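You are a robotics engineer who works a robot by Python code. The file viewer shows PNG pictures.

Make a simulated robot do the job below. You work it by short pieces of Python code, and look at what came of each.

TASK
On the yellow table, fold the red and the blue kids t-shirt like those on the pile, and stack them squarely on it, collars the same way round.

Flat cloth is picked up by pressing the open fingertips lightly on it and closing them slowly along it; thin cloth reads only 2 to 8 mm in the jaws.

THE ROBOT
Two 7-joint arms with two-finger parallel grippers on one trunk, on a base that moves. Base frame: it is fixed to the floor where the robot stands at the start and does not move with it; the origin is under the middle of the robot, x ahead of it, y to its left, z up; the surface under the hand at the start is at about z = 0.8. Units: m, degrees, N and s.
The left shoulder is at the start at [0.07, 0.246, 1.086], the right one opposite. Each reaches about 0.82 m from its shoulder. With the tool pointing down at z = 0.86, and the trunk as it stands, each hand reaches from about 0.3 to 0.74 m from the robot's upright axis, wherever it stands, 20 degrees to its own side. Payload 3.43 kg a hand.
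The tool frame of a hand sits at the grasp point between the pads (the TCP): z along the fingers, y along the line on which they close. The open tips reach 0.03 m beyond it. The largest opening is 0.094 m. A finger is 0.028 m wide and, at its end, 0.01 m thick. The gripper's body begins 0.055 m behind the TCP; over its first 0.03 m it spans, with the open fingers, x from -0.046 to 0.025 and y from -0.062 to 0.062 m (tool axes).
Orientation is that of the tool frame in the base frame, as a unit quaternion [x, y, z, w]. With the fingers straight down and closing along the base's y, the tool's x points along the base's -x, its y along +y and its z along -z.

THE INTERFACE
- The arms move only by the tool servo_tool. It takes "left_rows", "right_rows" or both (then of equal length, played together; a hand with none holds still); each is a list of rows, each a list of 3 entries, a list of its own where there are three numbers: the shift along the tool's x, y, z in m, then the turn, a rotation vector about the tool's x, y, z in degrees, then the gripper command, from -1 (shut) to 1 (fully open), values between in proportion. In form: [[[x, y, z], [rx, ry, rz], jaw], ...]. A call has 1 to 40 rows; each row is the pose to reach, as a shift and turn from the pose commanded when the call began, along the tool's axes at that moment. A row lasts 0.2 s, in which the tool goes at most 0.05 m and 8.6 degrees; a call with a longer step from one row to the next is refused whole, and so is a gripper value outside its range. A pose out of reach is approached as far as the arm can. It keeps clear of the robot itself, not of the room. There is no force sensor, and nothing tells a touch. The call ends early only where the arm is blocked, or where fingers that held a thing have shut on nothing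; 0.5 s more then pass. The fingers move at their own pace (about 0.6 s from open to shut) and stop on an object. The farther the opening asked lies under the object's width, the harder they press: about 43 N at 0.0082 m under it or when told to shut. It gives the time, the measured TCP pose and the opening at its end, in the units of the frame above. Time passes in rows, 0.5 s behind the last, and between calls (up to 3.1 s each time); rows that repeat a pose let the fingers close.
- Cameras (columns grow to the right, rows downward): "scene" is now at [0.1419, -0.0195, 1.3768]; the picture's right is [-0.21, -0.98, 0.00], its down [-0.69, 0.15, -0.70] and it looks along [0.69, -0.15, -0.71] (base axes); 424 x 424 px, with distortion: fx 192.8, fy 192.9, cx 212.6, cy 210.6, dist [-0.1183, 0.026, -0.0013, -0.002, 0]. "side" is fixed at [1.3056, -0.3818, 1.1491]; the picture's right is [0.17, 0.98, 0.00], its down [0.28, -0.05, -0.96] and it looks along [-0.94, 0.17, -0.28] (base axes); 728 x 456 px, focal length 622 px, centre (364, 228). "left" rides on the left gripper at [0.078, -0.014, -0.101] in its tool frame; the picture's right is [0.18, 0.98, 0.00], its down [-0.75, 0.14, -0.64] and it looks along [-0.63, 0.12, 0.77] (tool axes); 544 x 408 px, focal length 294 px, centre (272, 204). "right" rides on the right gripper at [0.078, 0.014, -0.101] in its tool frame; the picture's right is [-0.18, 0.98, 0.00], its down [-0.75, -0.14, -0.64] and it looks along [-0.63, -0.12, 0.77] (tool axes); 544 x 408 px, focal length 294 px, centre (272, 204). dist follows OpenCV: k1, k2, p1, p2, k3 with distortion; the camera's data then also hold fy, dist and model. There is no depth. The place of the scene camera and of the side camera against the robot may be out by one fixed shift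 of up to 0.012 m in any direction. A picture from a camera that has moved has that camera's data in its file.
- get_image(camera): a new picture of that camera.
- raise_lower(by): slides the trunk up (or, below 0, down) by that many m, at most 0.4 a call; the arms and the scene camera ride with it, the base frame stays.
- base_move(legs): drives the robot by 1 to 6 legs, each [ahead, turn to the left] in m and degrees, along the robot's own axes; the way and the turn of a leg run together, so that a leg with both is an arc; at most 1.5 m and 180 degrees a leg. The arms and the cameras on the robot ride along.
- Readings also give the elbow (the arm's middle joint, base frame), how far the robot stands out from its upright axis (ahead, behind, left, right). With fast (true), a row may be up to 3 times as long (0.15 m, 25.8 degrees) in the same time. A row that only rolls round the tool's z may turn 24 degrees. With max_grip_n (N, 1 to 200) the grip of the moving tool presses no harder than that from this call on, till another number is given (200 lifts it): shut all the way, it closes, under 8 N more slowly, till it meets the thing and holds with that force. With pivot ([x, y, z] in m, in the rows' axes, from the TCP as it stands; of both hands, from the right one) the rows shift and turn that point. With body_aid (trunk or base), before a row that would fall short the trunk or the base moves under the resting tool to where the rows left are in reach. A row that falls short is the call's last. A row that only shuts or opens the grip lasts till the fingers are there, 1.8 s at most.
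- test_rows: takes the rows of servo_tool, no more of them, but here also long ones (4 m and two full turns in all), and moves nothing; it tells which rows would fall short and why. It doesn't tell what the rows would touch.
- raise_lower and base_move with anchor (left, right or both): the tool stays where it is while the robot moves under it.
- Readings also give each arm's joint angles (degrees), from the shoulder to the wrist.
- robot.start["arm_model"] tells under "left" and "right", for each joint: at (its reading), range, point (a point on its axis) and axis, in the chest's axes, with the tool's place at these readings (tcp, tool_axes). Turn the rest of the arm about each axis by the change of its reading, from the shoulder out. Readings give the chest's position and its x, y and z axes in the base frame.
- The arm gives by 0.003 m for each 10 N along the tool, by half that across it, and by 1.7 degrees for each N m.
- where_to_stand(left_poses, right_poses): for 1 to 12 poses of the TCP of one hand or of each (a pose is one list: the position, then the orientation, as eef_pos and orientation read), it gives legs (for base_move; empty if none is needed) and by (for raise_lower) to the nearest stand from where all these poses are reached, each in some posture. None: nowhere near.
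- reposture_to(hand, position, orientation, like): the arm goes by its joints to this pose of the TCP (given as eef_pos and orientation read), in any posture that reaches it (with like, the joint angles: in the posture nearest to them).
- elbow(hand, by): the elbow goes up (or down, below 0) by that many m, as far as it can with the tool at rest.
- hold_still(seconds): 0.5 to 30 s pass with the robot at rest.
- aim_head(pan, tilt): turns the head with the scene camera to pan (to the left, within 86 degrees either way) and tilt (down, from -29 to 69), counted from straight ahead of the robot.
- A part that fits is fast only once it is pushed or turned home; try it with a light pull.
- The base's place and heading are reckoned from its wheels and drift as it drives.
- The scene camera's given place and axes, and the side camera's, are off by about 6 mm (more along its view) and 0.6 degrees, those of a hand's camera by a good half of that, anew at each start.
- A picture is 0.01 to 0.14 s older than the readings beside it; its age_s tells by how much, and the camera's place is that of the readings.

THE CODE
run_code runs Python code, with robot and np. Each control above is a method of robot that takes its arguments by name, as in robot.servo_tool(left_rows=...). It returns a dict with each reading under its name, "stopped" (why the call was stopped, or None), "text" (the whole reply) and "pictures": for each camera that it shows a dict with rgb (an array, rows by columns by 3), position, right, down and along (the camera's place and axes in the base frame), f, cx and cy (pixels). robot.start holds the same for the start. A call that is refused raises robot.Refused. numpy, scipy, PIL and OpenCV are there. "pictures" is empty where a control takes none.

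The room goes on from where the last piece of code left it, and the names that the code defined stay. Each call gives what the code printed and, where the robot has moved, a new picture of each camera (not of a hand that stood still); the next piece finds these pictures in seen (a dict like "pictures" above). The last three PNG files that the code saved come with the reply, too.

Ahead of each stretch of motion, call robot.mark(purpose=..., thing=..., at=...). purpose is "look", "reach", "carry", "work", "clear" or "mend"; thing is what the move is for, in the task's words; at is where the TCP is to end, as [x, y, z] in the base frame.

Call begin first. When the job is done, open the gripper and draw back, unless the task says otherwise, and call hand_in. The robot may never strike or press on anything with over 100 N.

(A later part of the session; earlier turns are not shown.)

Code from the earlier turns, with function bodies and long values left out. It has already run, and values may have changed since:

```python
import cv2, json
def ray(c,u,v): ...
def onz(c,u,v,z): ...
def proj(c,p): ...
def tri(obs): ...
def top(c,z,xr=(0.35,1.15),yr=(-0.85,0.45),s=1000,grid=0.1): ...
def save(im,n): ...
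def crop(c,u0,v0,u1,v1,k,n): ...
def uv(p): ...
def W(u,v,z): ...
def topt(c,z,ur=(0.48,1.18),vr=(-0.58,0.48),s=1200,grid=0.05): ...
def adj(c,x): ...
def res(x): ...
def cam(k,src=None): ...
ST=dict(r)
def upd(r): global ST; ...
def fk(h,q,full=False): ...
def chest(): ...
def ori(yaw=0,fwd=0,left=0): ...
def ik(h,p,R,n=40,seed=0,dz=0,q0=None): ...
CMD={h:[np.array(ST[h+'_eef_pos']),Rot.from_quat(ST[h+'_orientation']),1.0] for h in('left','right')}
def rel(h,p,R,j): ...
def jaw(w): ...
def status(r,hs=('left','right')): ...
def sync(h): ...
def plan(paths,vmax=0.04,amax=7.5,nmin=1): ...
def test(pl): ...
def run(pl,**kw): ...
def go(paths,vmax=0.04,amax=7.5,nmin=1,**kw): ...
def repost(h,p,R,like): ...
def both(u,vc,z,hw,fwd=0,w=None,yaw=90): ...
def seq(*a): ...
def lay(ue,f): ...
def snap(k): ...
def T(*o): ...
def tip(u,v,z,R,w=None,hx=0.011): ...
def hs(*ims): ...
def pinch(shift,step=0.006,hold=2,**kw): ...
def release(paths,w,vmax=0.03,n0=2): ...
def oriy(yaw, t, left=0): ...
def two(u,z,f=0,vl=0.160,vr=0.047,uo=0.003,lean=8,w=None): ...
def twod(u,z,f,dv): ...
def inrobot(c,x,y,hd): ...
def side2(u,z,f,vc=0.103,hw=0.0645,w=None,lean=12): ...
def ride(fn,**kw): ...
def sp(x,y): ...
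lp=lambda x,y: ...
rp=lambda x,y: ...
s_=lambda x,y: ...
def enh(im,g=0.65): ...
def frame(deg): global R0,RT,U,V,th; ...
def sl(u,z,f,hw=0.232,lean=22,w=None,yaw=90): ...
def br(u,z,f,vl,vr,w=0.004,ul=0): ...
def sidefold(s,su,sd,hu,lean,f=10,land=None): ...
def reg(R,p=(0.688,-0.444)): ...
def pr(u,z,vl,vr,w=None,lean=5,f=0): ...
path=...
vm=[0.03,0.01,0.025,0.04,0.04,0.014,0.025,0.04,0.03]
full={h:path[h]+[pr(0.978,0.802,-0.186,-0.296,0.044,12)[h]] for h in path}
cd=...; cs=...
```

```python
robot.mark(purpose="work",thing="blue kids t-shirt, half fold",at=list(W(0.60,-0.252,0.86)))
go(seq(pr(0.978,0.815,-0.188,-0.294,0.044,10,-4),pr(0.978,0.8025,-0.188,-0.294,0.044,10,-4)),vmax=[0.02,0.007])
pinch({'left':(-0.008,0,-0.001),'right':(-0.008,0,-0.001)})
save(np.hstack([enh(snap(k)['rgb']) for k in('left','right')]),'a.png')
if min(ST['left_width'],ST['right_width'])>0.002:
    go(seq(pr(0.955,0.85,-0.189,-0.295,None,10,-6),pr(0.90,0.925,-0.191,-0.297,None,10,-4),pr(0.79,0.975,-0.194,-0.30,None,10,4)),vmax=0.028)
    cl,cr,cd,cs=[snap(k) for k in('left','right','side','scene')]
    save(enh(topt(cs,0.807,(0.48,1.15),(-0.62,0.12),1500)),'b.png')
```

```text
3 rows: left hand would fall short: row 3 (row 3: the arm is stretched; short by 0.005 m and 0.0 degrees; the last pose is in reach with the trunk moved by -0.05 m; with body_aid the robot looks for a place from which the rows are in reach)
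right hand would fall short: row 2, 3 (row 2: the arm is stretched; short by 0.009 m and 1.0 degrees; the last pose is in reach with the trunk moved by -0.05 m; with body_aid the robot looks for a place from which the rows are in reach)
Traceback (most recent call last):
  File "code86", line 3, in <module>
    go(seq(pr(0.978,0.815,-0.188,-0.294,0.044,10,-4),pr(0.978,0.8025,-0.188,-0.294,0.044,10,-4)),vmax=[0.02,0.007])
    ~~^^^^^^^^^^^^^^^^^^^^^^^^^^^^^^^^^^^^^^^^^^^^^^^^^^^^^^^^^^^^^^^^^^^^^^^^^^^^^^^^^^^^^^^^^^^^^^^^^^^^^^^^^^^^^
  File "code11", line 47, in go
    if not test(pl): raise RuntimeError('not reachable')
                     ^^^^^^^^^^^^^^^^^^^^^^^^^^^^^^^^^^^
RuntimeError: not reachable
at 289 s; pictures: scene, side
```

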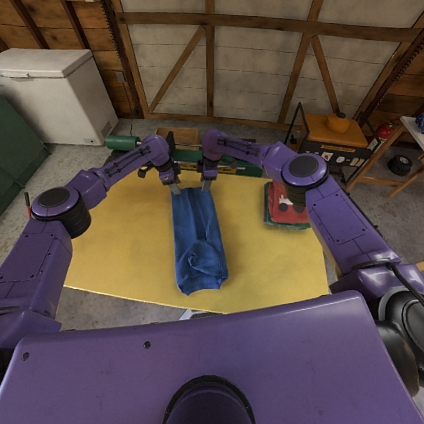

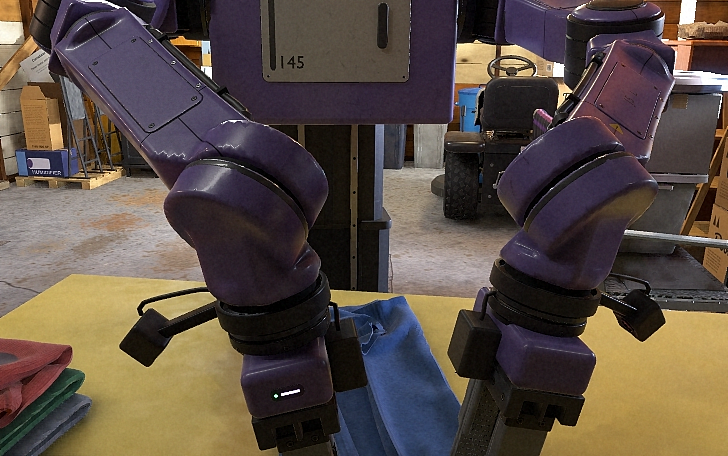

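```python
go(seq(pr(0.977,0.815,-0.188,-0.295,0.044,12,0),pr(0.977,0.802,-0.188,-0.295,0.044,12,0)),vmax=[0.02,0.007])
pinch({'left':(-0.006,0,-0.001),'right':(-0.006,0,-0.001)})
save(np.hstack([enh(snap(k)['rgb']) for k in('left','right')]),'a.png')
if min(ST['left_width'],ST['right_width'])>0.002:
    go(seq(pr(0.955,0.85,-0.189,-0.296,None,11,-2),pr(0.90,0.925,-0.191,-0.298,None,10,-2),pr(0.79,0.975,-0.194,-0.301,None,10,4)),vmax=0.028)
    cl,cr,cd,cs=[snap(k) for k in('left','right','side','scene')]
    save(enh(topt(cs,0.807,(0.48,1.15),(-0.62,0.12),1500)),'b.png')
```

```text
3 rows: every row is in reach
t 290.1 stopped None chest [ 0.3336 -0.2482  1.1957] head -2.6
  left [ 0.9746 -0.1842  0.8363] cmd [ 0.977  -0.1818  0.8336] dang 0.4 w 0.0437 [76.0, 5.4, 81.1, 35.3, -56.0, -79.0, -40.7] elb [ 0.6859 -0.0049  1.121 ]
  right [ 0.9752 -0.3039  0.8357] cmd [ 0.977  -0.3012  0.8336] dang 0.8 w 0.0437 [80.4, -0.1, 63.5, 30.0, -38.8, -75.2, -44.4] elb [ 0.687  -0.4683  1.135 ]
t 303.5 stopped None chest [ 0.3334 -0.2482  1.1955] head -2.6
  left [ 0.9692 -0.1847  0.836 ] cmd [ 0.971  -0.1818  0.8326] dang 0.4 w 0.0037 [76.4, 7.3, 80.2, 39.0, -56.4, -78.0, -39.1] elb [0.6865 0.0051 1.122 ]
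  right [ 0.9698 -0.3037  0.836 ] cmd [ 0.971  -0.3012  0.8326] dang 0.5 w 0.0041 [82.0, 2.3, 62.4, 35.6, -39.9, -72.9, -42.9] elb [ 0.6895 -0.4802  1.141 ]
10 rows: every row is in reach
t 306.5 stopped None chest [ 0.334  -0.2483  1.1962] head -2.6
  left [ 0.786  -0.1909  1.0079] cmd [ 0.7879 -0.1888  1.0064] dang 0.3 w 0.0037 [101.8, 37.5, 77.2, 111.9, -59.7, -83.9, 6.9] elb [0.6488 0.1506 1.241 ]
  right [ 0.7868 -0.3067  1.0078] cmd [ 0.7879 -0.3062  1.0064] dang 0.8 w 0.0041 [119.5, 30.7, 58.5, 111.2, -52.2, -67.9, -2.0] elb [ 0.6389 -0.6217  1.312 ]
at 307 s; pictures: scene, right, left, side, a.png, b.png
```

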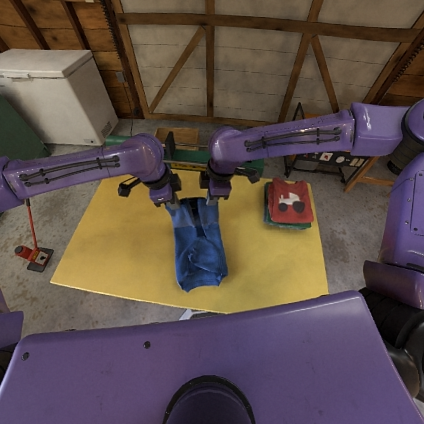

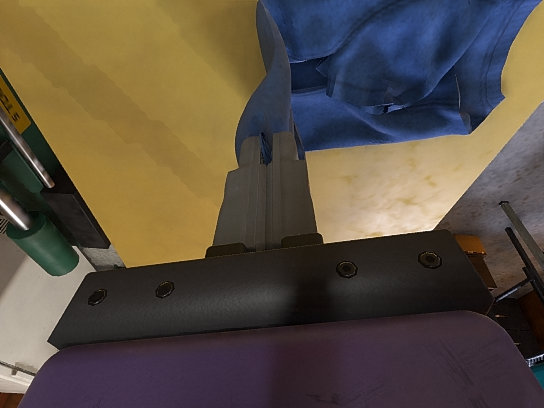

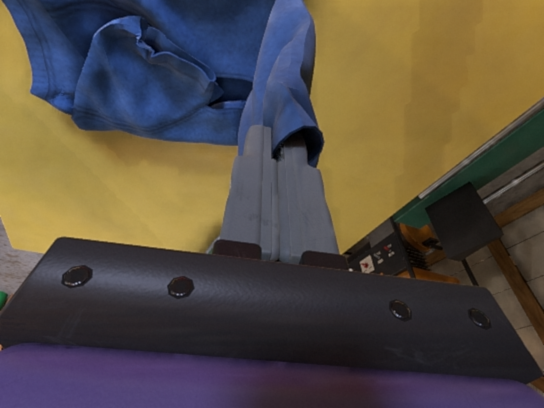

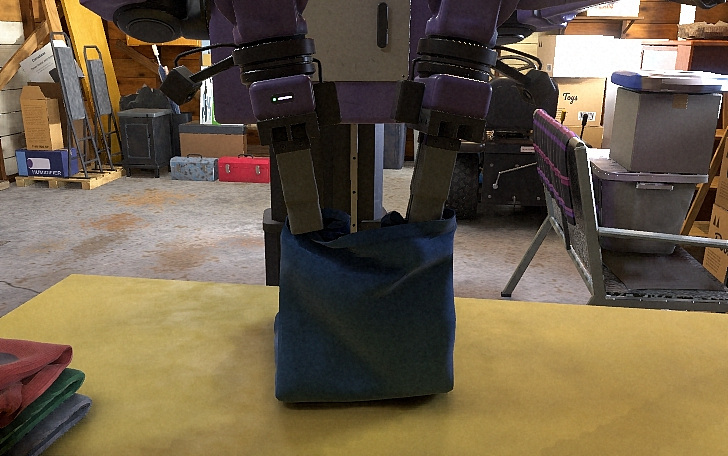

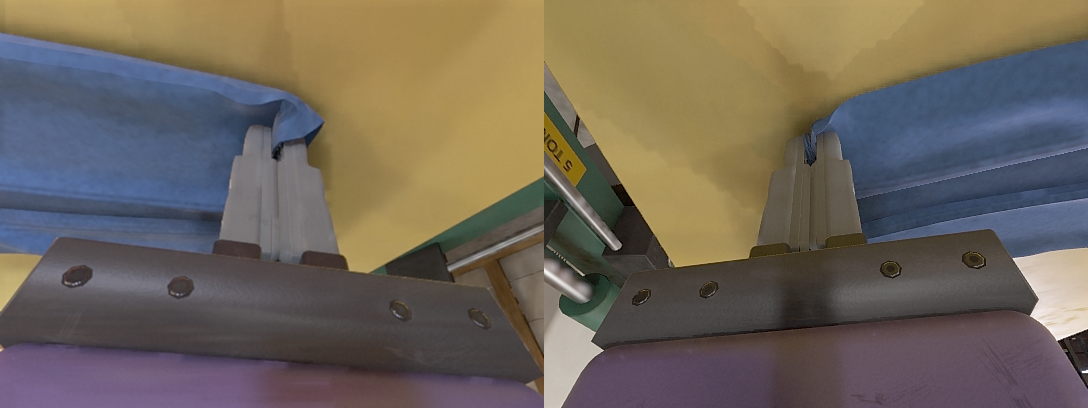

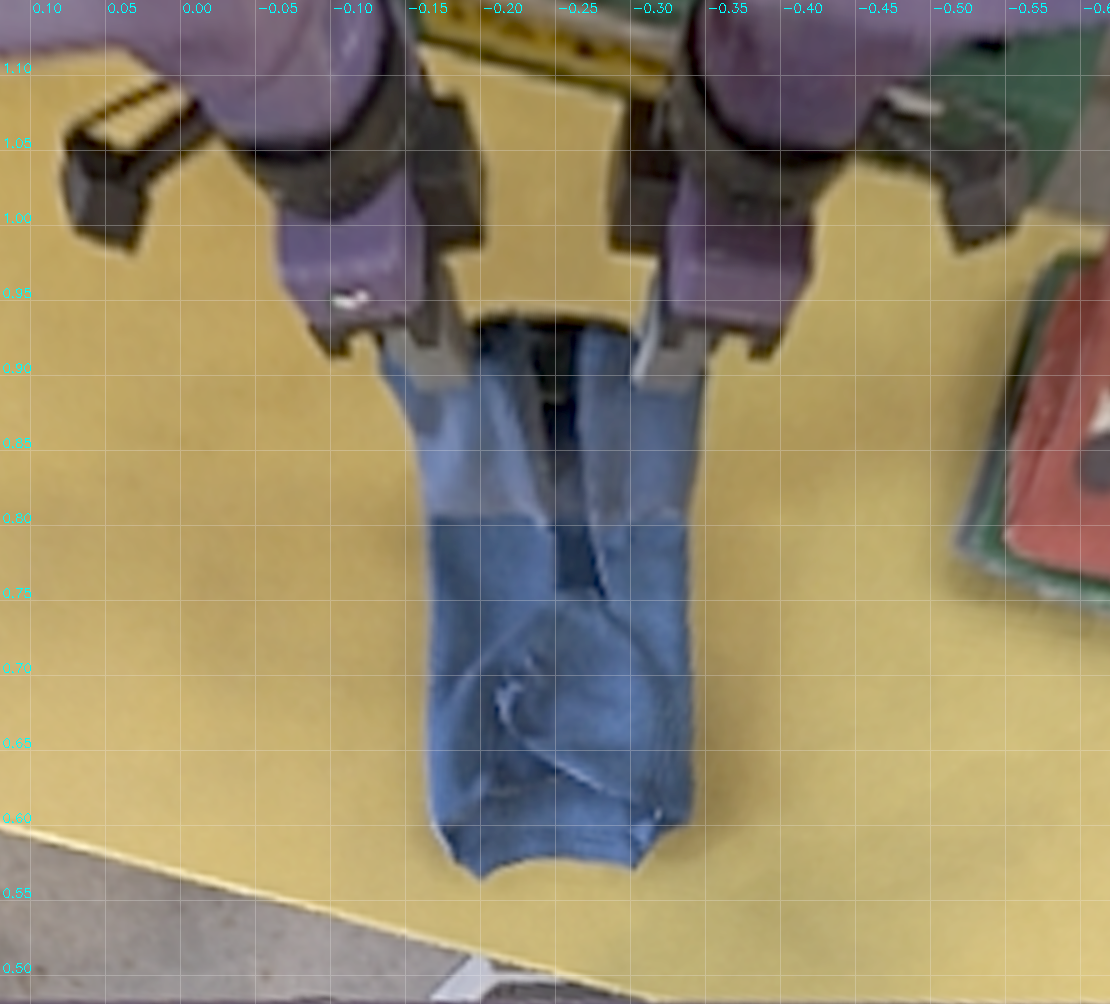

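```python
go(seq(pr(0.755,0.985,-0.196,-0.303,None,10,6),pr(0.68,0.94,-0.198,-0.305,None,10,10),pr(0.63,0.88,-0.199,-0.306,None,10,12),pr(0.612,0.835,-0.199,-0.306,None,10,12)),vmax=0.022)
cl,cr,cd,cs=[snap(k) for k in('left','right','side','scene')]
save(enh(topt(cs,0.815,(0.48,0.95),(-0.45,-0.05),2000)),'a.png'); save(hs(enh(topt(cl,0.815,(0.52,0.84),(-0.36,-0.12),2200,0.02)),enh(topt(cr,0.815,(0.52,0.84),(-0.36,-0.12),2200,0.02))),'b.png')
```

```text
12 rows: every row is in reach
t 309.5 stopped None chest [ 0.3345 -0.2483  1.1949] head -2.6
  left [ 0.6036 -0.1957  0.8676] cmd [ 0.6059 -0.1938  0.8658] dang 0.5 w 0.0037 [87.8, 34.1, 58.5, 140.9, -111.2, -79.0, 49.0] elb [0.6584 0.139  1.17  ]
  right [ 0.603  -0.3114  0.8681] cmd [ 0.6059 -0.3112  0.8658] dang 0.8 w 0.0041 [109.0, 20.5, 43.9, 141.7, -113.7, -60.3, 58.0] elb [ 0.6739 -0.578   1.265 ]
at 310 s; pictures: scene, right, left, side, a.png, b.png
```

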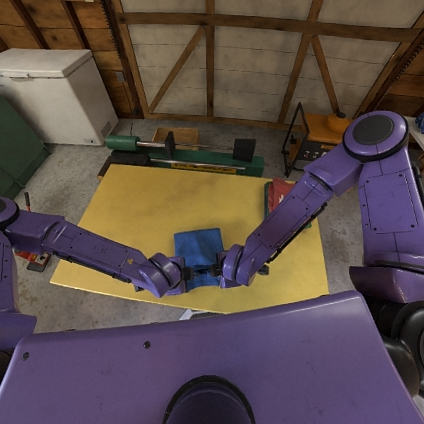

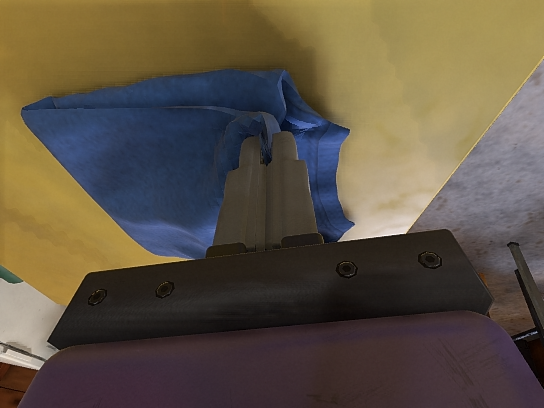

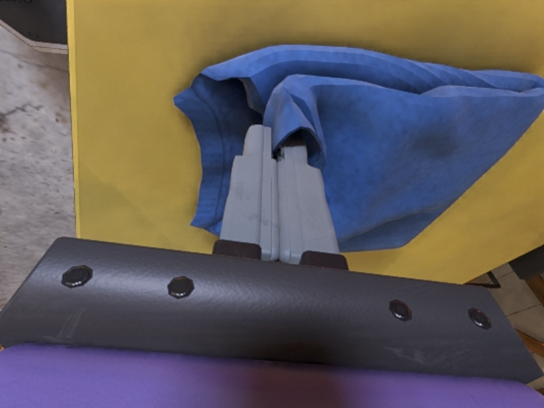

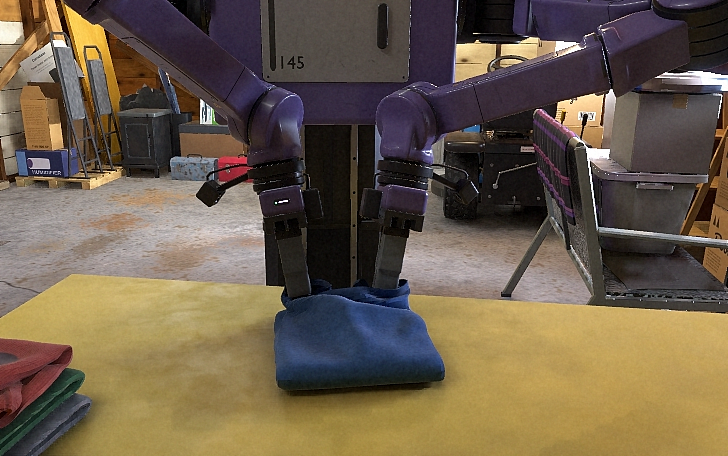

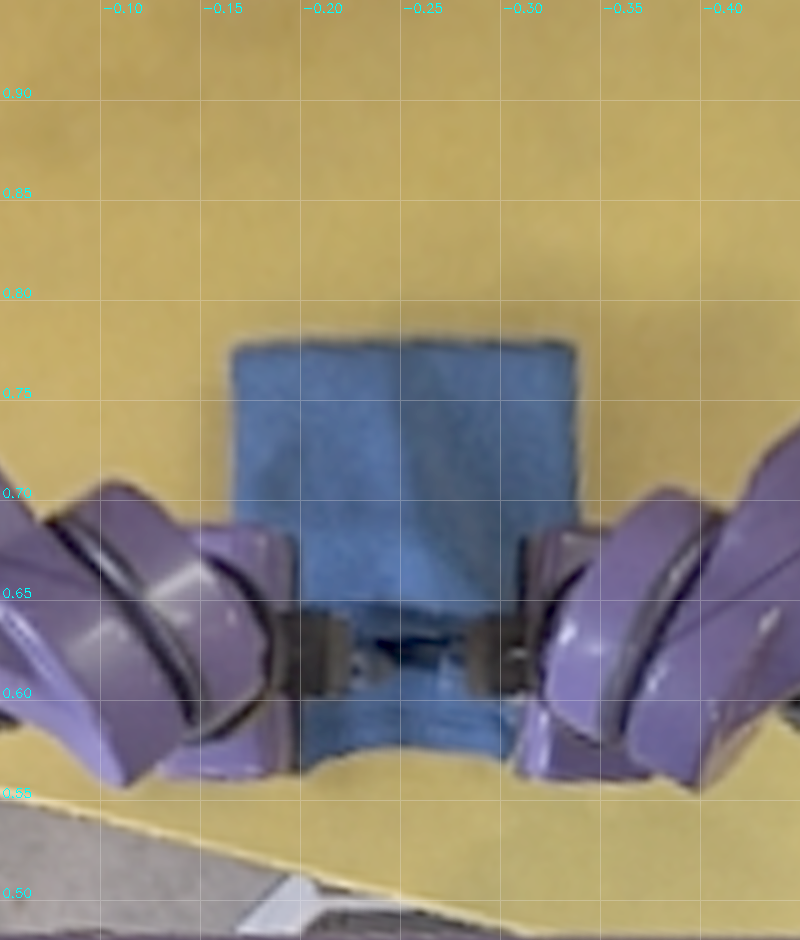

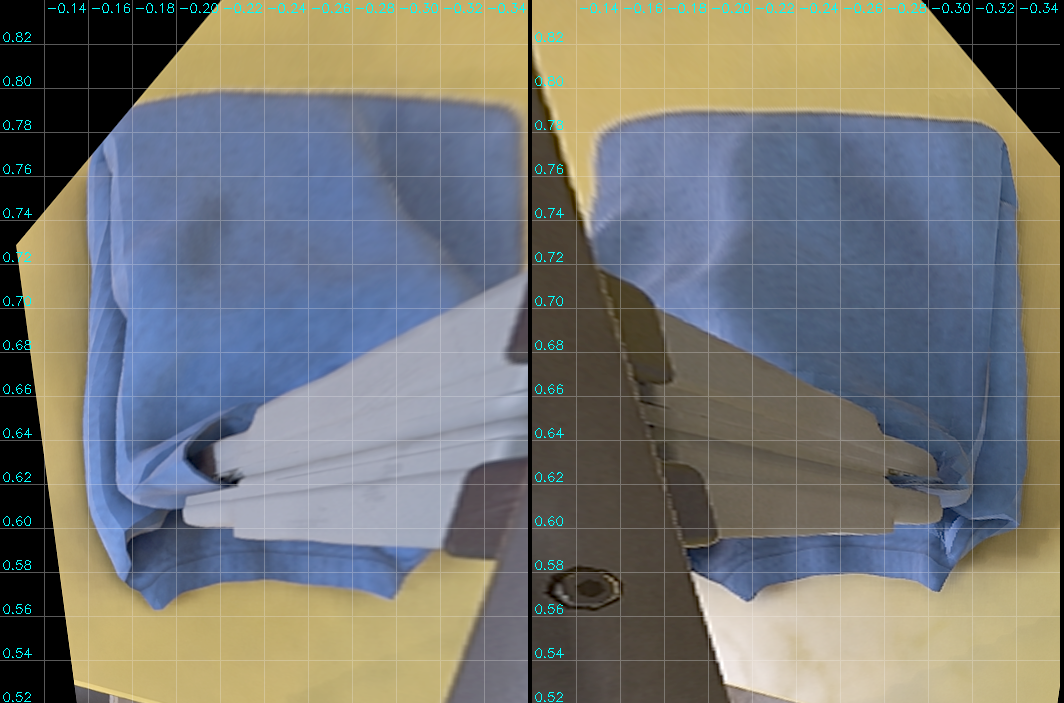

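```python
go(seq(pr(0.609,0.822,-0.199,-0.306,None,10,10)),vmax=0.008)
robot.mark(purpose="clear",thing="blue kids t-shirt, hem",at=list(W(0.595,-0.252,0.895)))
release(seq(pr(0.595,0.838,-0.197,-0.308,None,10,2),pr(0.585,0.865,-0.193,-0.312,0.03,10,-6)),0.016,vmax=0.015)
cl,cr,cd,cs=[snap(k) for k in('left','right','side','scene')]
save(hs(enh(topt(cl,0.82,(0.52,0.76),(-0.36,-0.12),2600,0.02)),enh(topt(cr,0.82,(0.52,0.76),(-0.36,-0.12),2600,0.02))),'b.png'); save(enh(crop(cd,240,260,480,410,5,'a.png')),'a.png')
```

```text
2 rows: every row is in reach
t 311.2 stopped None chest [ 0.3343 -0.2482  1.1949] head -2.6
  left [ 0.6019 -0.1957  0.8546] cmd [ 0.6039 -0.1938  0.853 ] dang 0.3 w 0.0037 [86.5, 33.6, 57.6, 138.9, -111.5, -76.9, 47.3] elb [0.6585 0.137  1.164 ]
  right [ 0.6012 -0.3114  0.8557] cmd [ 0.6039 -0.3112  0.853 ] dang 0.6 w 0.0041 [107.0, 20.4, 42.9, 139.9, -114.7, -58.2, 56.4] elb [ 0.6759 -0.5779  1.256 ]
6 rows: every row is in reach
t 314.1 stopped None chest [ 0.3346 -0.2483  1.1953] head -2.6
  left [ 0.586  -0.19    0.8983] cmd [ 0.5881 -0.1878  0.8963] dang 0.3 w 0.0296 [93.1, 38.7, 63.3, 139.1, -83.4, -71.8, 31.3] elb [0.6485 0.1576 1.195 ]
  right [ 0.5862 -0.317   0.8989] cmd [ 0.5881 -0.3172  0.8963] dang 0.5 w 0.03 [117.0, 26.1, 44.8, 140.1, -82.0, -46.7, 27.0] elb [ 0.6531 -0.604   1.299 ]
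at 314 s; pictures: scene, right, left, side, b.png, a.png
```

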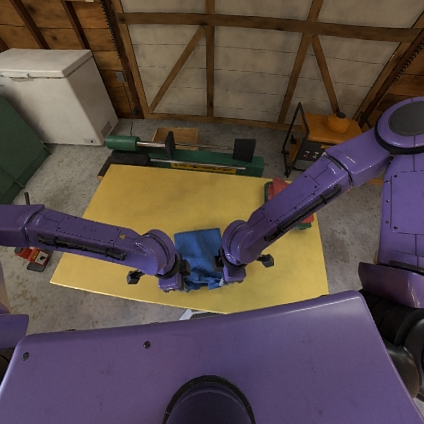

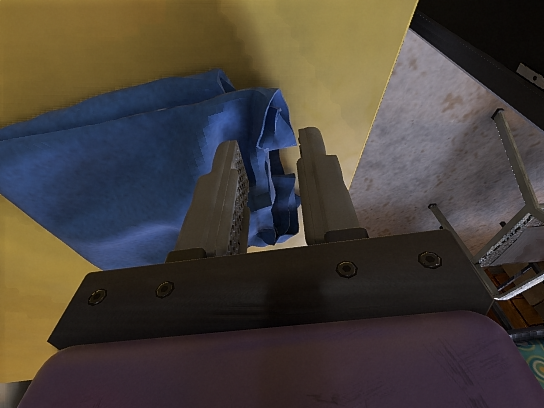

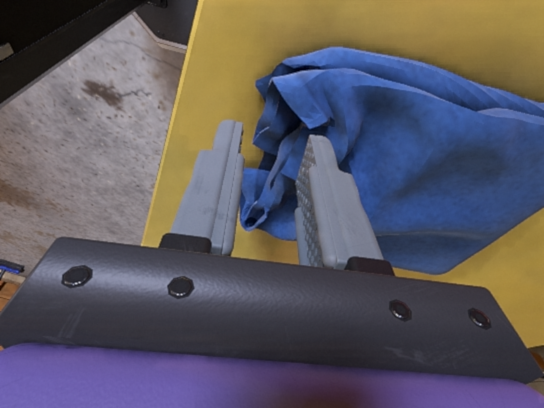

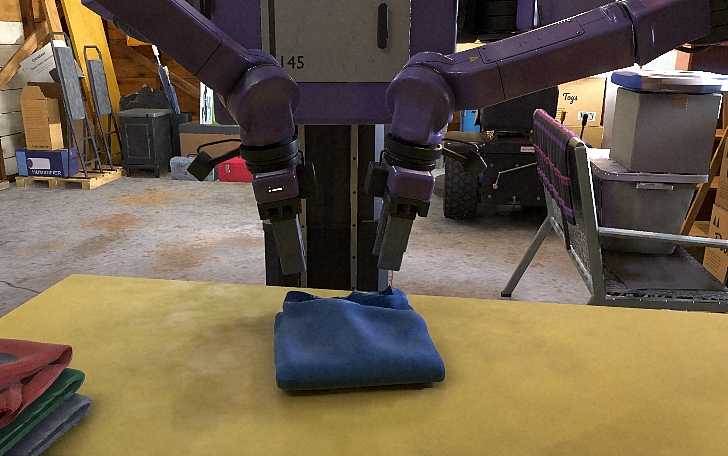

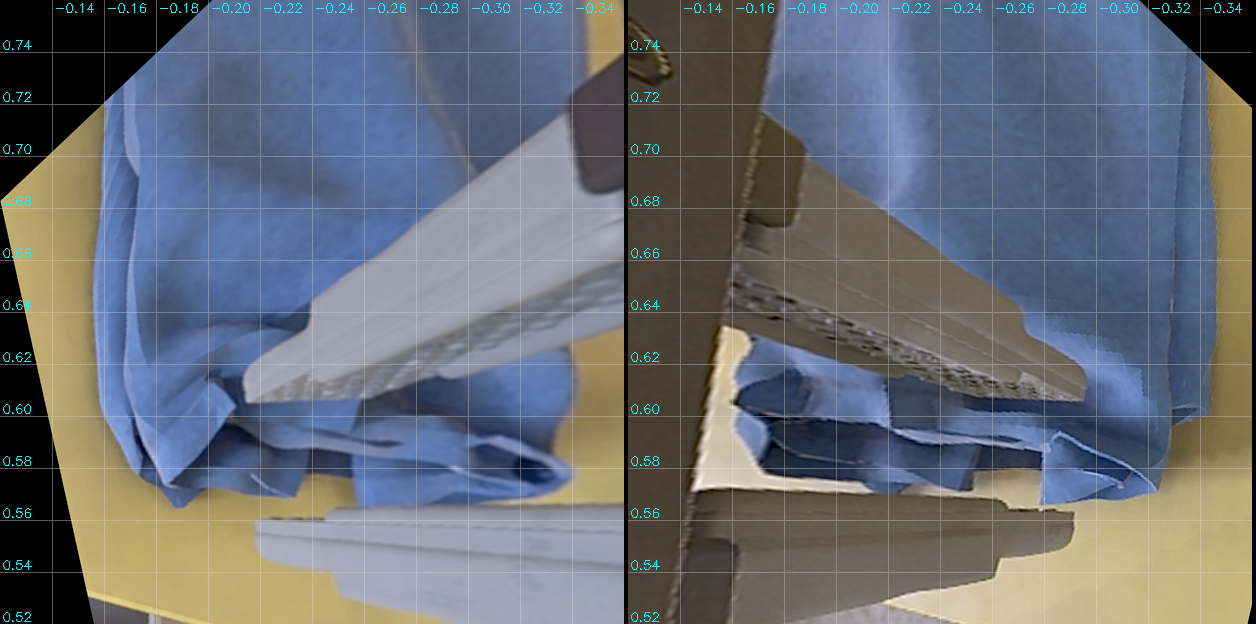

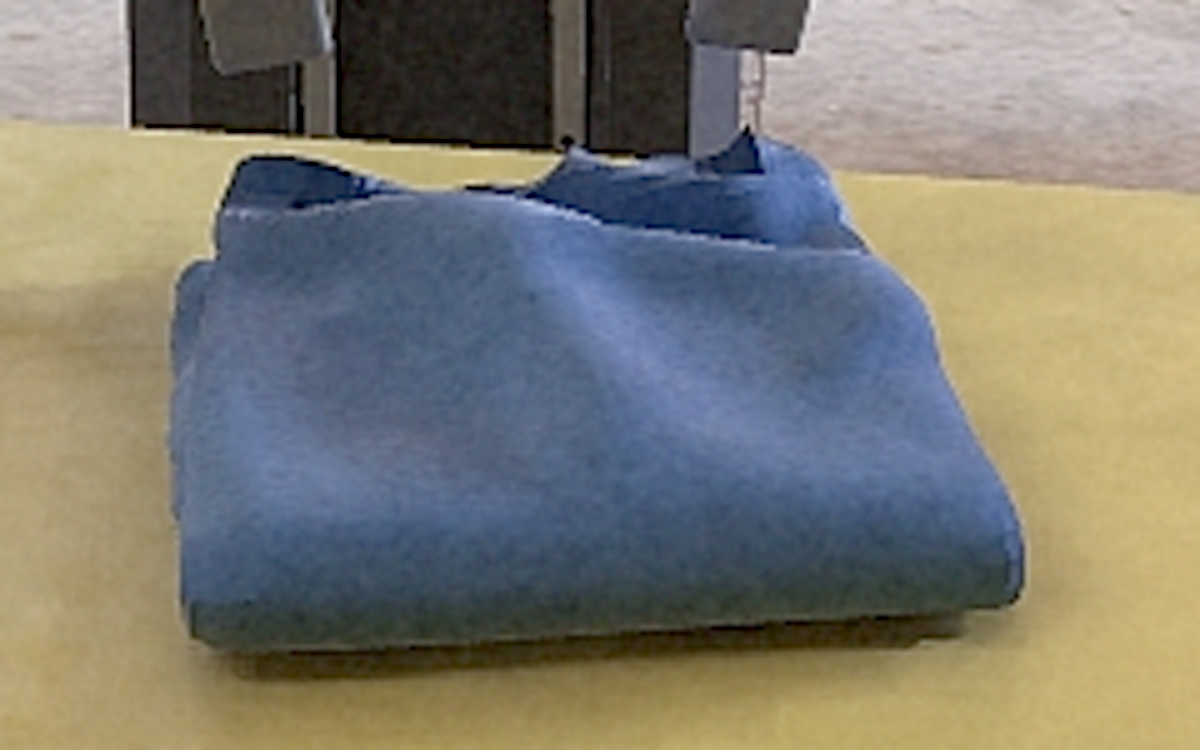

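```python
robot.mark(purpose="reach",thing="folded blue kids t-shirt",at=list(W(0.595,-0.25,0.836)))
go(seq(pr(0.591,0.85,-0.183,-0.318,0.066,8,6),pr(0.591,0.82,-0.183,-0.318,0.066,8,8),pr(0.591,0.8062,-0.183,-0.318,0.066,8,8)),vmax=[0.012,0.018,0.007])
save(np.hstack([enh(snap(k)['rgb']) for k in('left','right')]),'a.png')
pinch({'left':(0.016,0,-0.004),'right':(0.016,0,-0.004)},step=0.007)
```

```text
6 rows: every row is in reach
t 315.7 stopped None chest [ 0.3346 -0.2481  1.1948] head -2.6
  left [ 0.5846 -0.181   0.8387] cmd [ 0.5869 -0.1788  0.8371] dang 0.3 w 0.0659 [86.0, 33.6, 53.8, 139.6, -113.2, -76.7, 49.1] elb [0.6575 0.137  1.16  ]
  right [ 0.5848 -0.3223  0.8401] cmd [ 0.5869 -0.3222  0.8371] dang 0.7 w 0.0659 [107.4, 16.6, 39.2, 140.1, -116.6, -55.7, 60.1] elb [ 0.6801 -0.5607  1.258 ]
t 319.9 stopped None chest [ 0.333  -0.2484  1.1962] head -2.6
  left [ 0.5979 -0.1811  0.8381] cmd [ 0.6029 -0.1788  0.8331] dang 0.5 w 0.007 [86.0, 34.6, 54.8, 137.5, -112.0, -75.1, 45.1] elb [0.6552 0.1419 1.161 ]
  right [ 0.5987 -0.3224  0.8373] cmd [ 0.6029 -0.3222  0.8331] dang 0.6 w 0.0063 [107.8, 16.7, 38.6, 137.6, -115.6, -53.2, 56.6] elb [ 0.6801 -0.5607  1.261 ]
at 320 s; pictures: scene, right, left, side, a.png
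```

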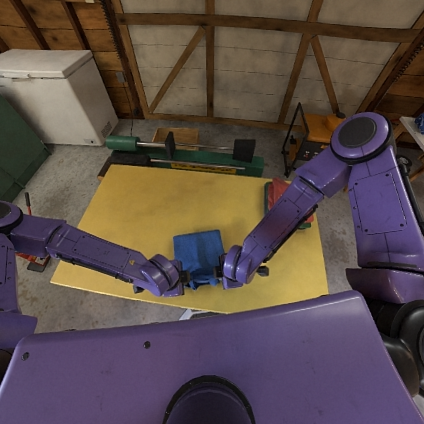

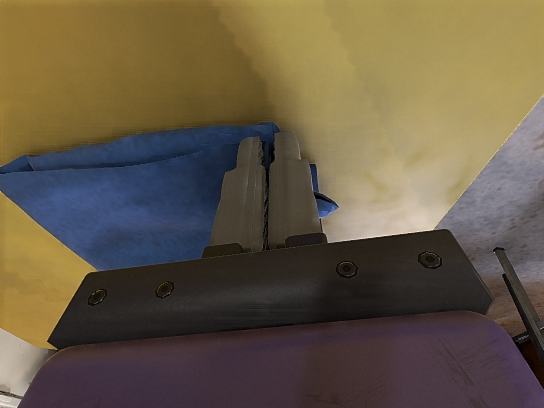

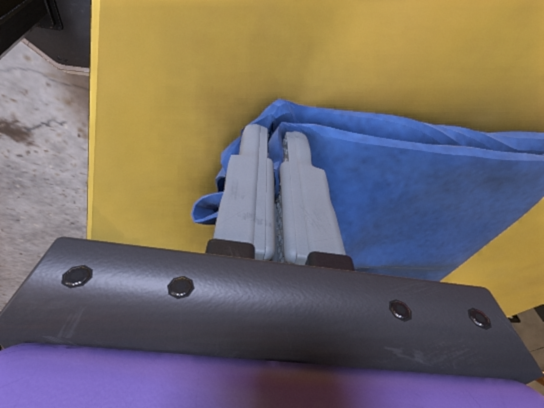

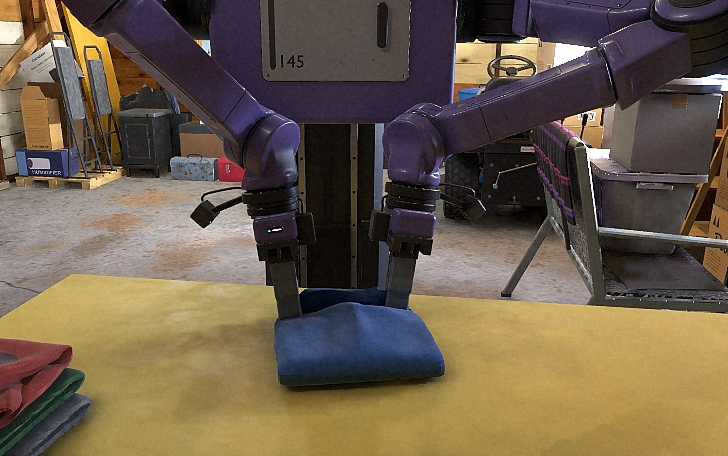

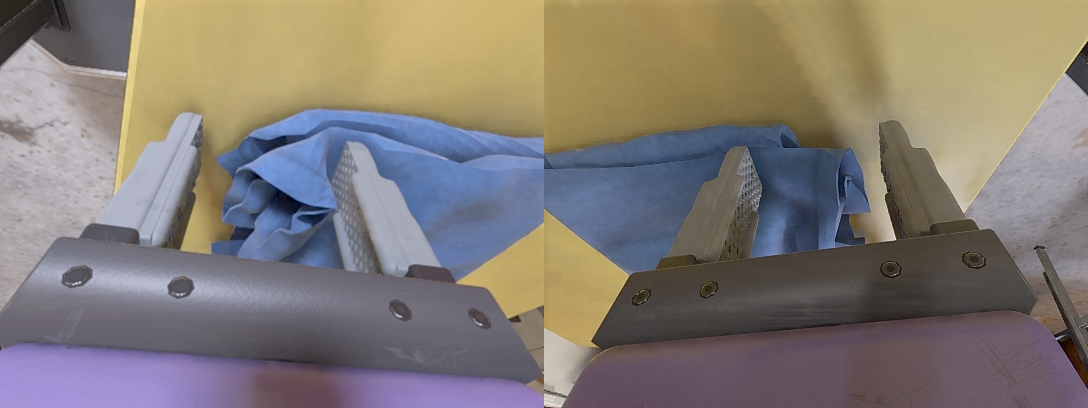

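```python
print(CMD)
for k in ['scene','side','left','right']:
    c=snap(k); globals()['c_'+k]=c
from PIL import Image
im=Image.new('RGB',(1272,864))
im.paste(Image.fromarray(c_side['rgb']),(0,0));im.paste(Image.fromarray(c_scene['rgb']),(740,0))
im.paste(Image.fromarray(c_left['rgb']),(0,456));im.paste(Image.fromarray(c_right['rgb']),(560,456))
im.save('all.png')
```

```text
{'left': [array([ 0.5941, -0.206 ,  0.8331]), Rotation.from_matrix(array([[ 0.0643,  0.9892,  0.1314],
                            [ 0.9884, -0.0449, -0.1453],
                            [-0.1378,  0.1392, -0.9806]])), -1.0], 'right': [array([ 0.5876, -0.3492,  0.8331]), Rotation.from_matrix(array([[-0.0256, -0.9892,  0.144 ],
                            [-0.9901,  0.0449,  0.1328],
                            [-0.1378, -0.1392, -0.9806]])), -1.0]}
at 320 s; pictures: all.png
```

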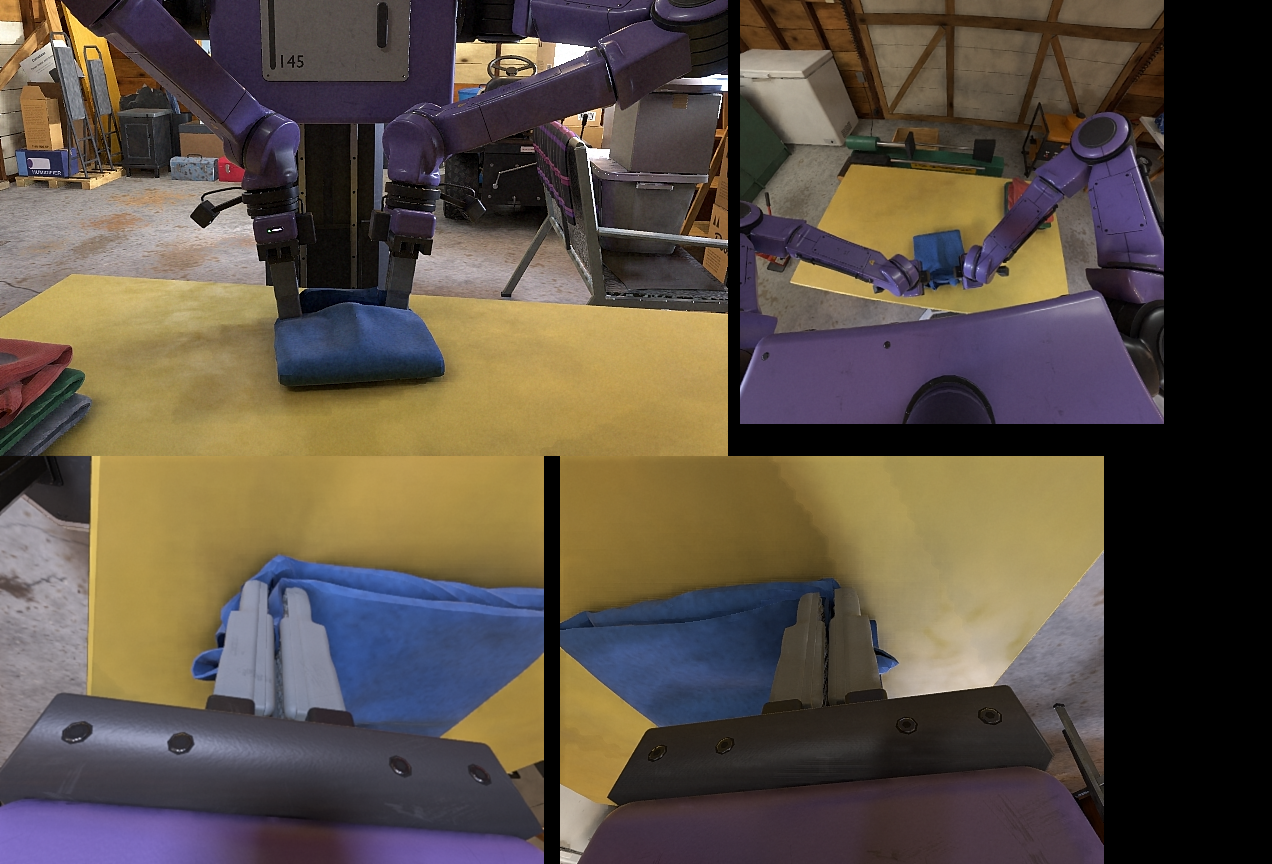

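```python
def montage(n='all.png'):
    cs={k:snap(k) for k in ['scene','side','left','right']}
    im=Image.new('RGB',(1272,864))
    im.paste(Image.fromarray(cs['side']['rgb']),(0,0));im.paste(Image.fromarray(cs['scene']['rgb']),(740,0))
    im.paste(Image.fromarray(cs['left']['rgb']),(0,456));im.paste(Image.fromarray(cs['right']['rgb']),(560,456))
    im.save(n); return cs
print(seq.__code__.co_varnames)
robot.mark(purpose="carry",thing="blue t-shirt",at=list(map(float,W(0.66,-0.25,0.93))))
P=seq(pr(0.615,0.83,-0.183,-0.318,None,8,7),pr(0.635,0.875,-0.183,-0.318,None,8,5),pr(0.66,0.905,-0.183,-0.318,None,8,3))
r=go(P,vmax=0.022)
```

```text
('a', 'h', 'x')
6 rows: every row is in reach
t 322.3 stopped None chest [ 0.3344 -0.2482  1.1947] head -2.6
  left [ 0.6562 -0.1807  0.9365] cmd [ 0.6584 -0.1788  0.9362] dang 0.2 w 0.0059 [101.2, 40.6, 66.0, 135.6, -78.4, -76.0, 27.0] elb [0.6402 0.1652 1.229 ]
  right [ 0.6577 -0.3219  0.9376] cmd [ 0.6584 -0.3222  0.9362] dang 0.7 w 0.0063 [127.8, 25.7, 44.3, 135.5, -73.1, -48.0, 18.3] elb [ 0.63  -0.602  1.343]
at 322 s; pictures: scene, right, left, side
```

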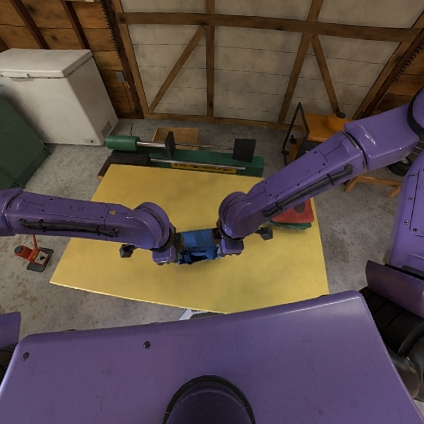

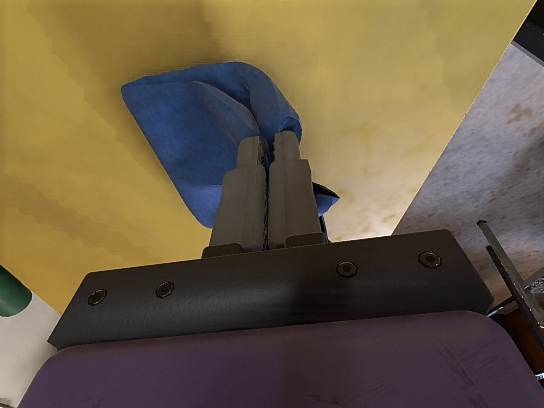

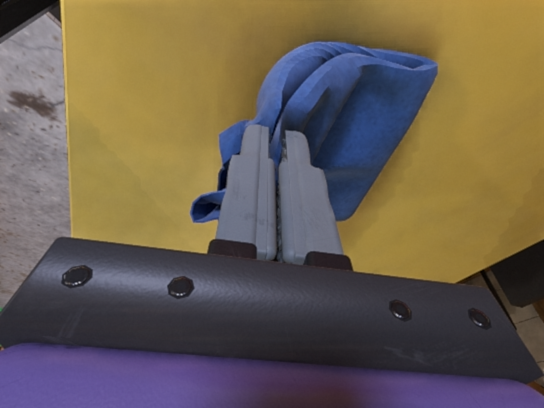

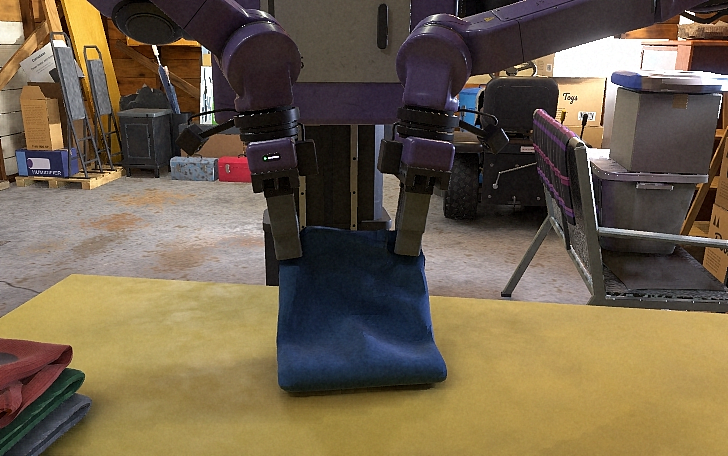

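```python
robot.mark(purpose="carry",thing="blue t-shirt",at=list(map(float,W(0.79,-0.25,1.12))))
P=seq(pr(0.705,0.945,-0.183,-0.318,None,8,1),pr(0.755,0.995,-0.183,-0.318,None,8,0),pr(0.79,1.09,-0.183,-0.318,None,8,0))
r=go(P,vmax=0.025)
```

```text
10 rows: every row is in reach
t 324.8 stopped None chest [ 0.3346 -0.2481  1.1955] head -2.6
  left [ 0.788  -0.1803  1.122 ] cmd [ 0.79   -0.1788  1.1212] dang 0.1 w 0.0059 [116.5, 36.0, 79.1, 105.3, -35.0, -98.6, 7.3] elb [0.6331 0.1439 1.303 ]
  right [ 0.7903 -0.3213  1.1222] cmd [ 0.79   -0.3222  1.1212] dang 0.6 w 0.0063 [134.5, 30.1, 58.4, 104.6, -25.8, -83.6, -7.4] elb [ 0.6017 -0.6183  1.369 ]
at 325 s; pictures: scene, right, left, side
```

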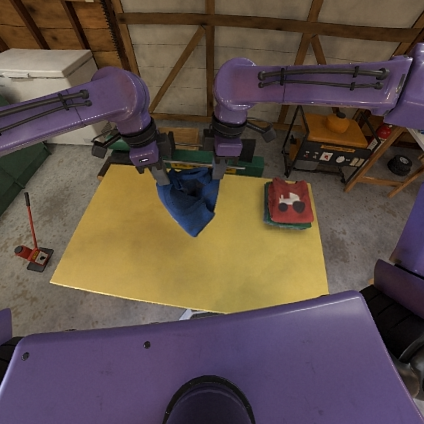

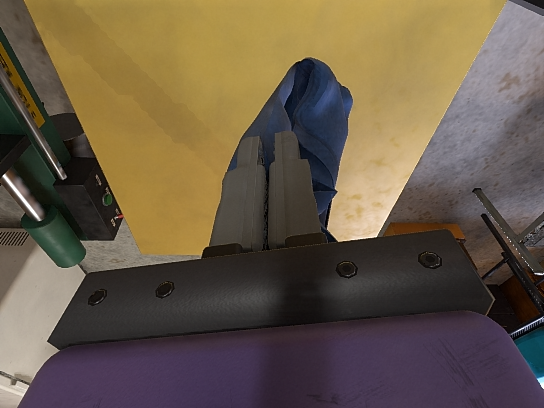

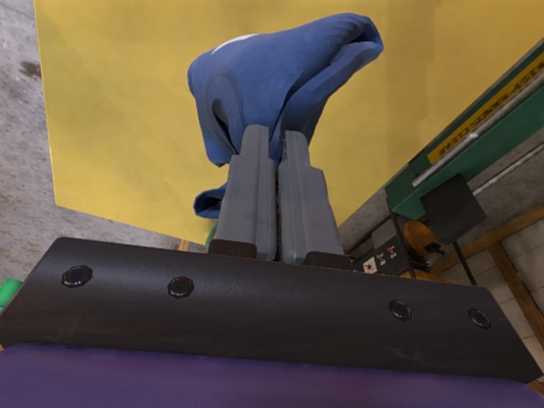

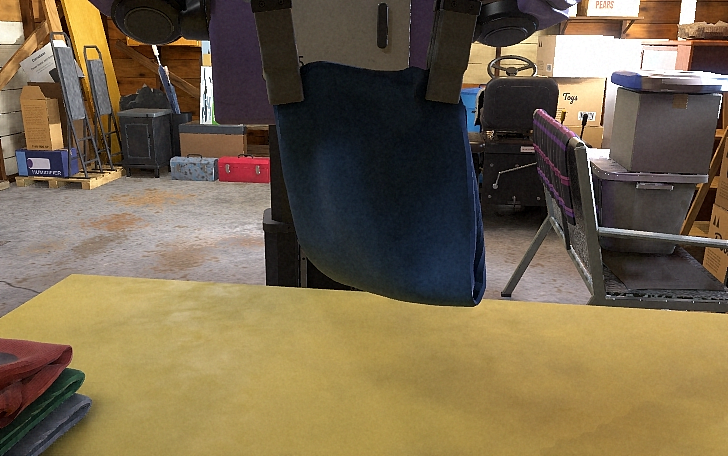

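```python
cs=montage()
crop(cs['scene'],130,130,330,260,5,'sc.png')
im=enh(cv2.resize(np.ascontiguousarray(cs['side']['rgb'][20:330,230:530]),None,fx=3,fy=3,interpolation=cv2.INTER_CUBIC)); save(im,'sd.png')
```

```text
at 326 s; pictures: all.png, sc.png, sd.png
```

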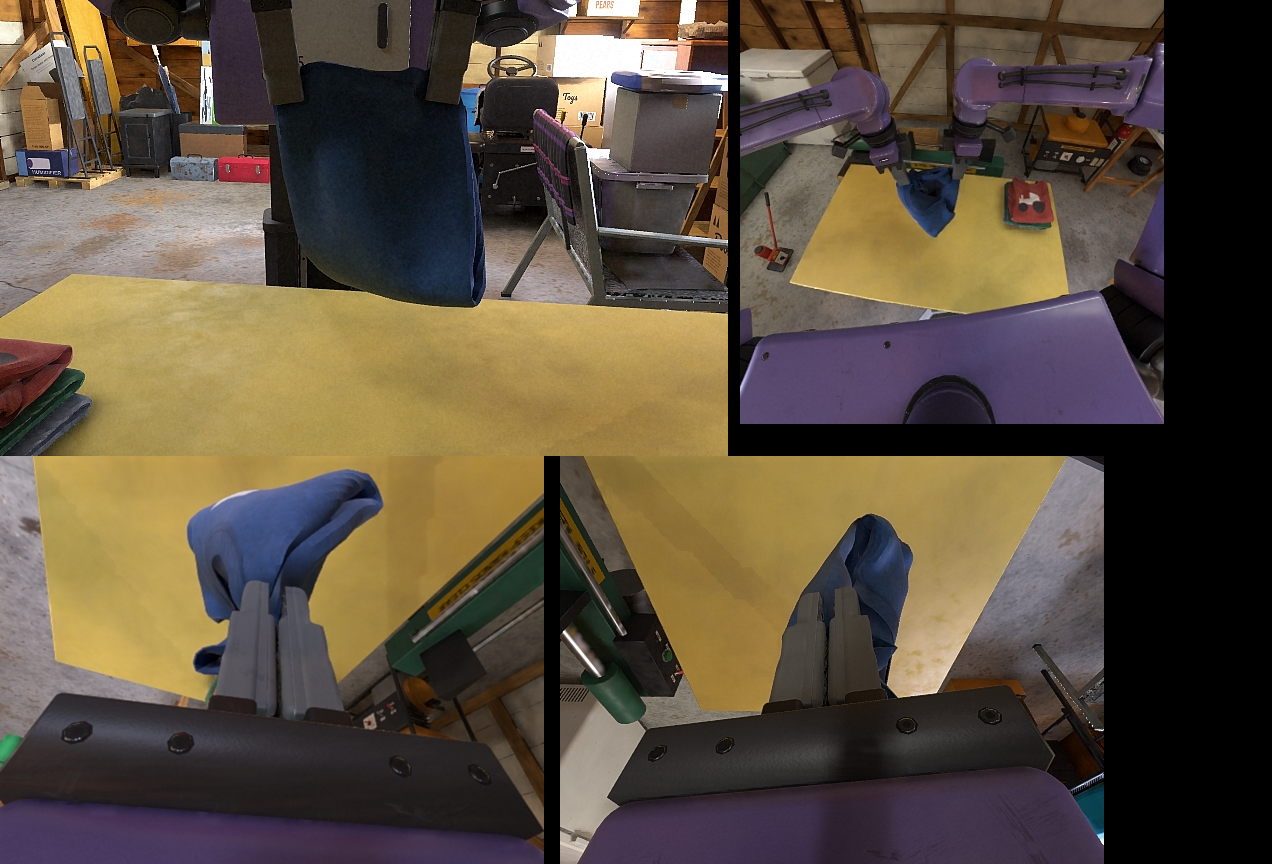

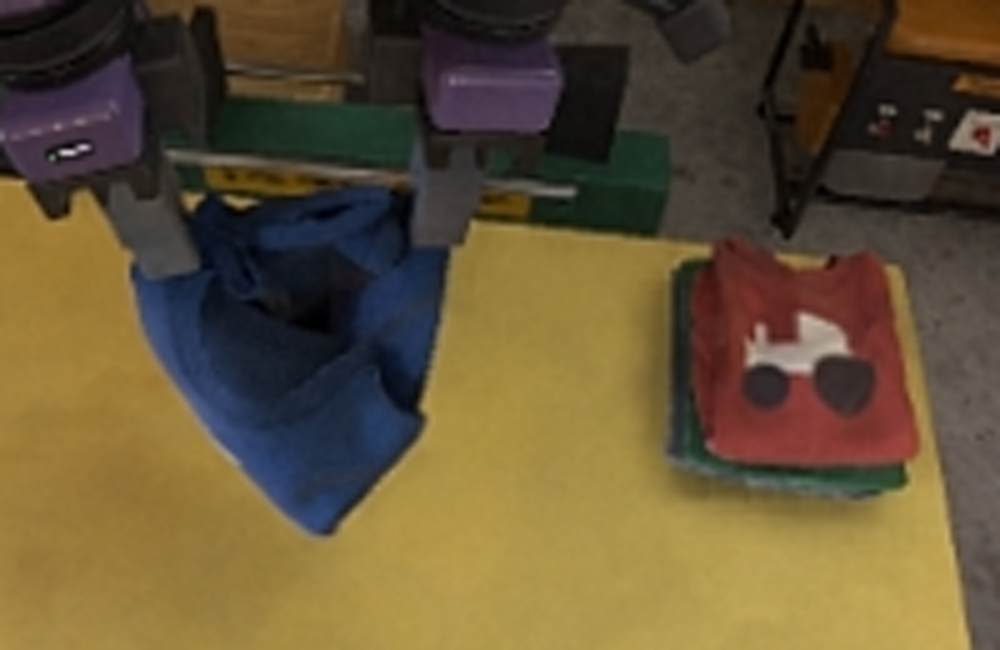

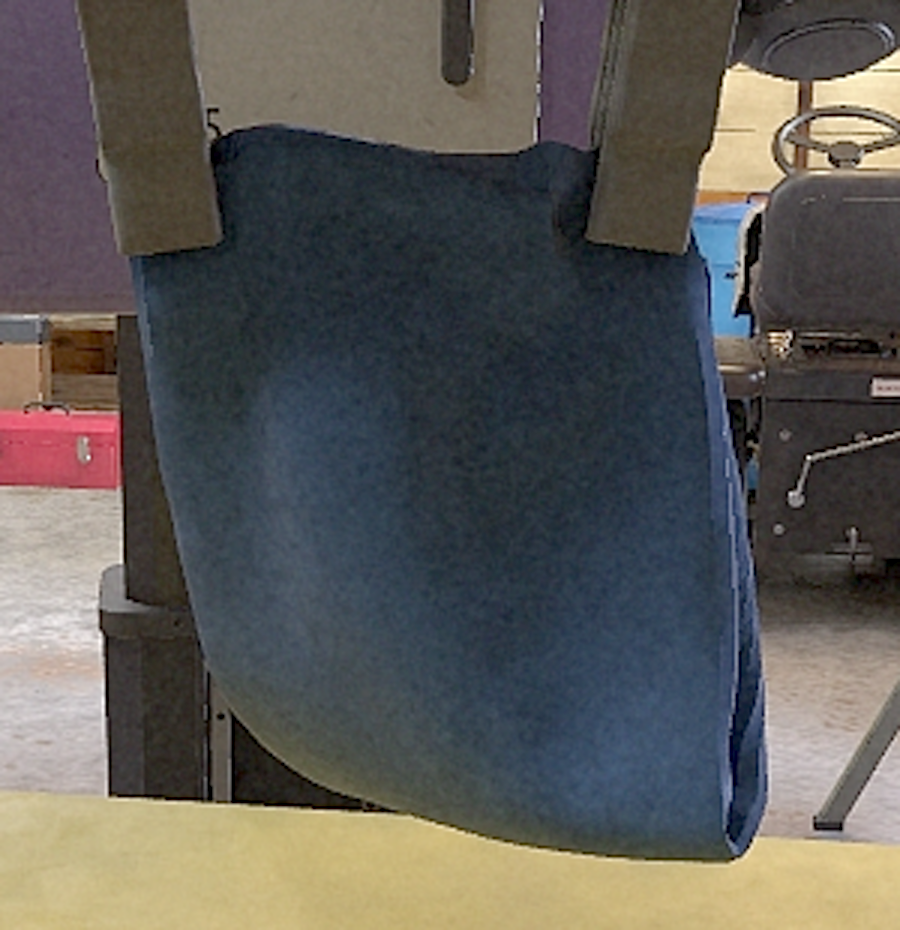

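```python
print(T((cs['side'],476,305),(cs['left'],372,22)))
print(T((cs['side'],298,245),(cs['right'],308,58)))
print(T((cs['scene'],194,237),(cs['left'],192,70)))
print(T((cs['scene'],194,237),(cs['right'],352,95)))
save(enh(cv2.resize(np.ascontiguousarray(cs['left']['rgb'][0:260,150:420]),None,fx=3.5,fy=3.5,interpolation=cv2.INTER_CUBIC)),'l.png')
save(enh(cv2.resize(np.ascontiguousarray(cs['right']['rgb'][20:280,160:430]),None,fx=3.5,fy=3.5,interpolation=cv2.INTER_CUBIC)),'r.png')
save(enh(cv2.resize(np.ascontiguousarray(cs['scene']['rgb'][150:250,140:240]),None,fx=9,fy=9,interpolation=cv2.INTER_CUBIC)),'sc.png')
```

```text
(array([ 0.8618, -0.161 ,  0.9374]), [0.0039, 0.0039])
(array([ 0.7577, -0.3093,  0.959 ]), [0.0013, 0.0013])
(array([ 0.7109, -0.2426,  0.9051]), [0.0011, 0.0011])
(array([ 0.7103, -0.2429,  0.9098]), [0.001, 0.001])
at 326 s; pictures: l.png, r.png, sc.png
```

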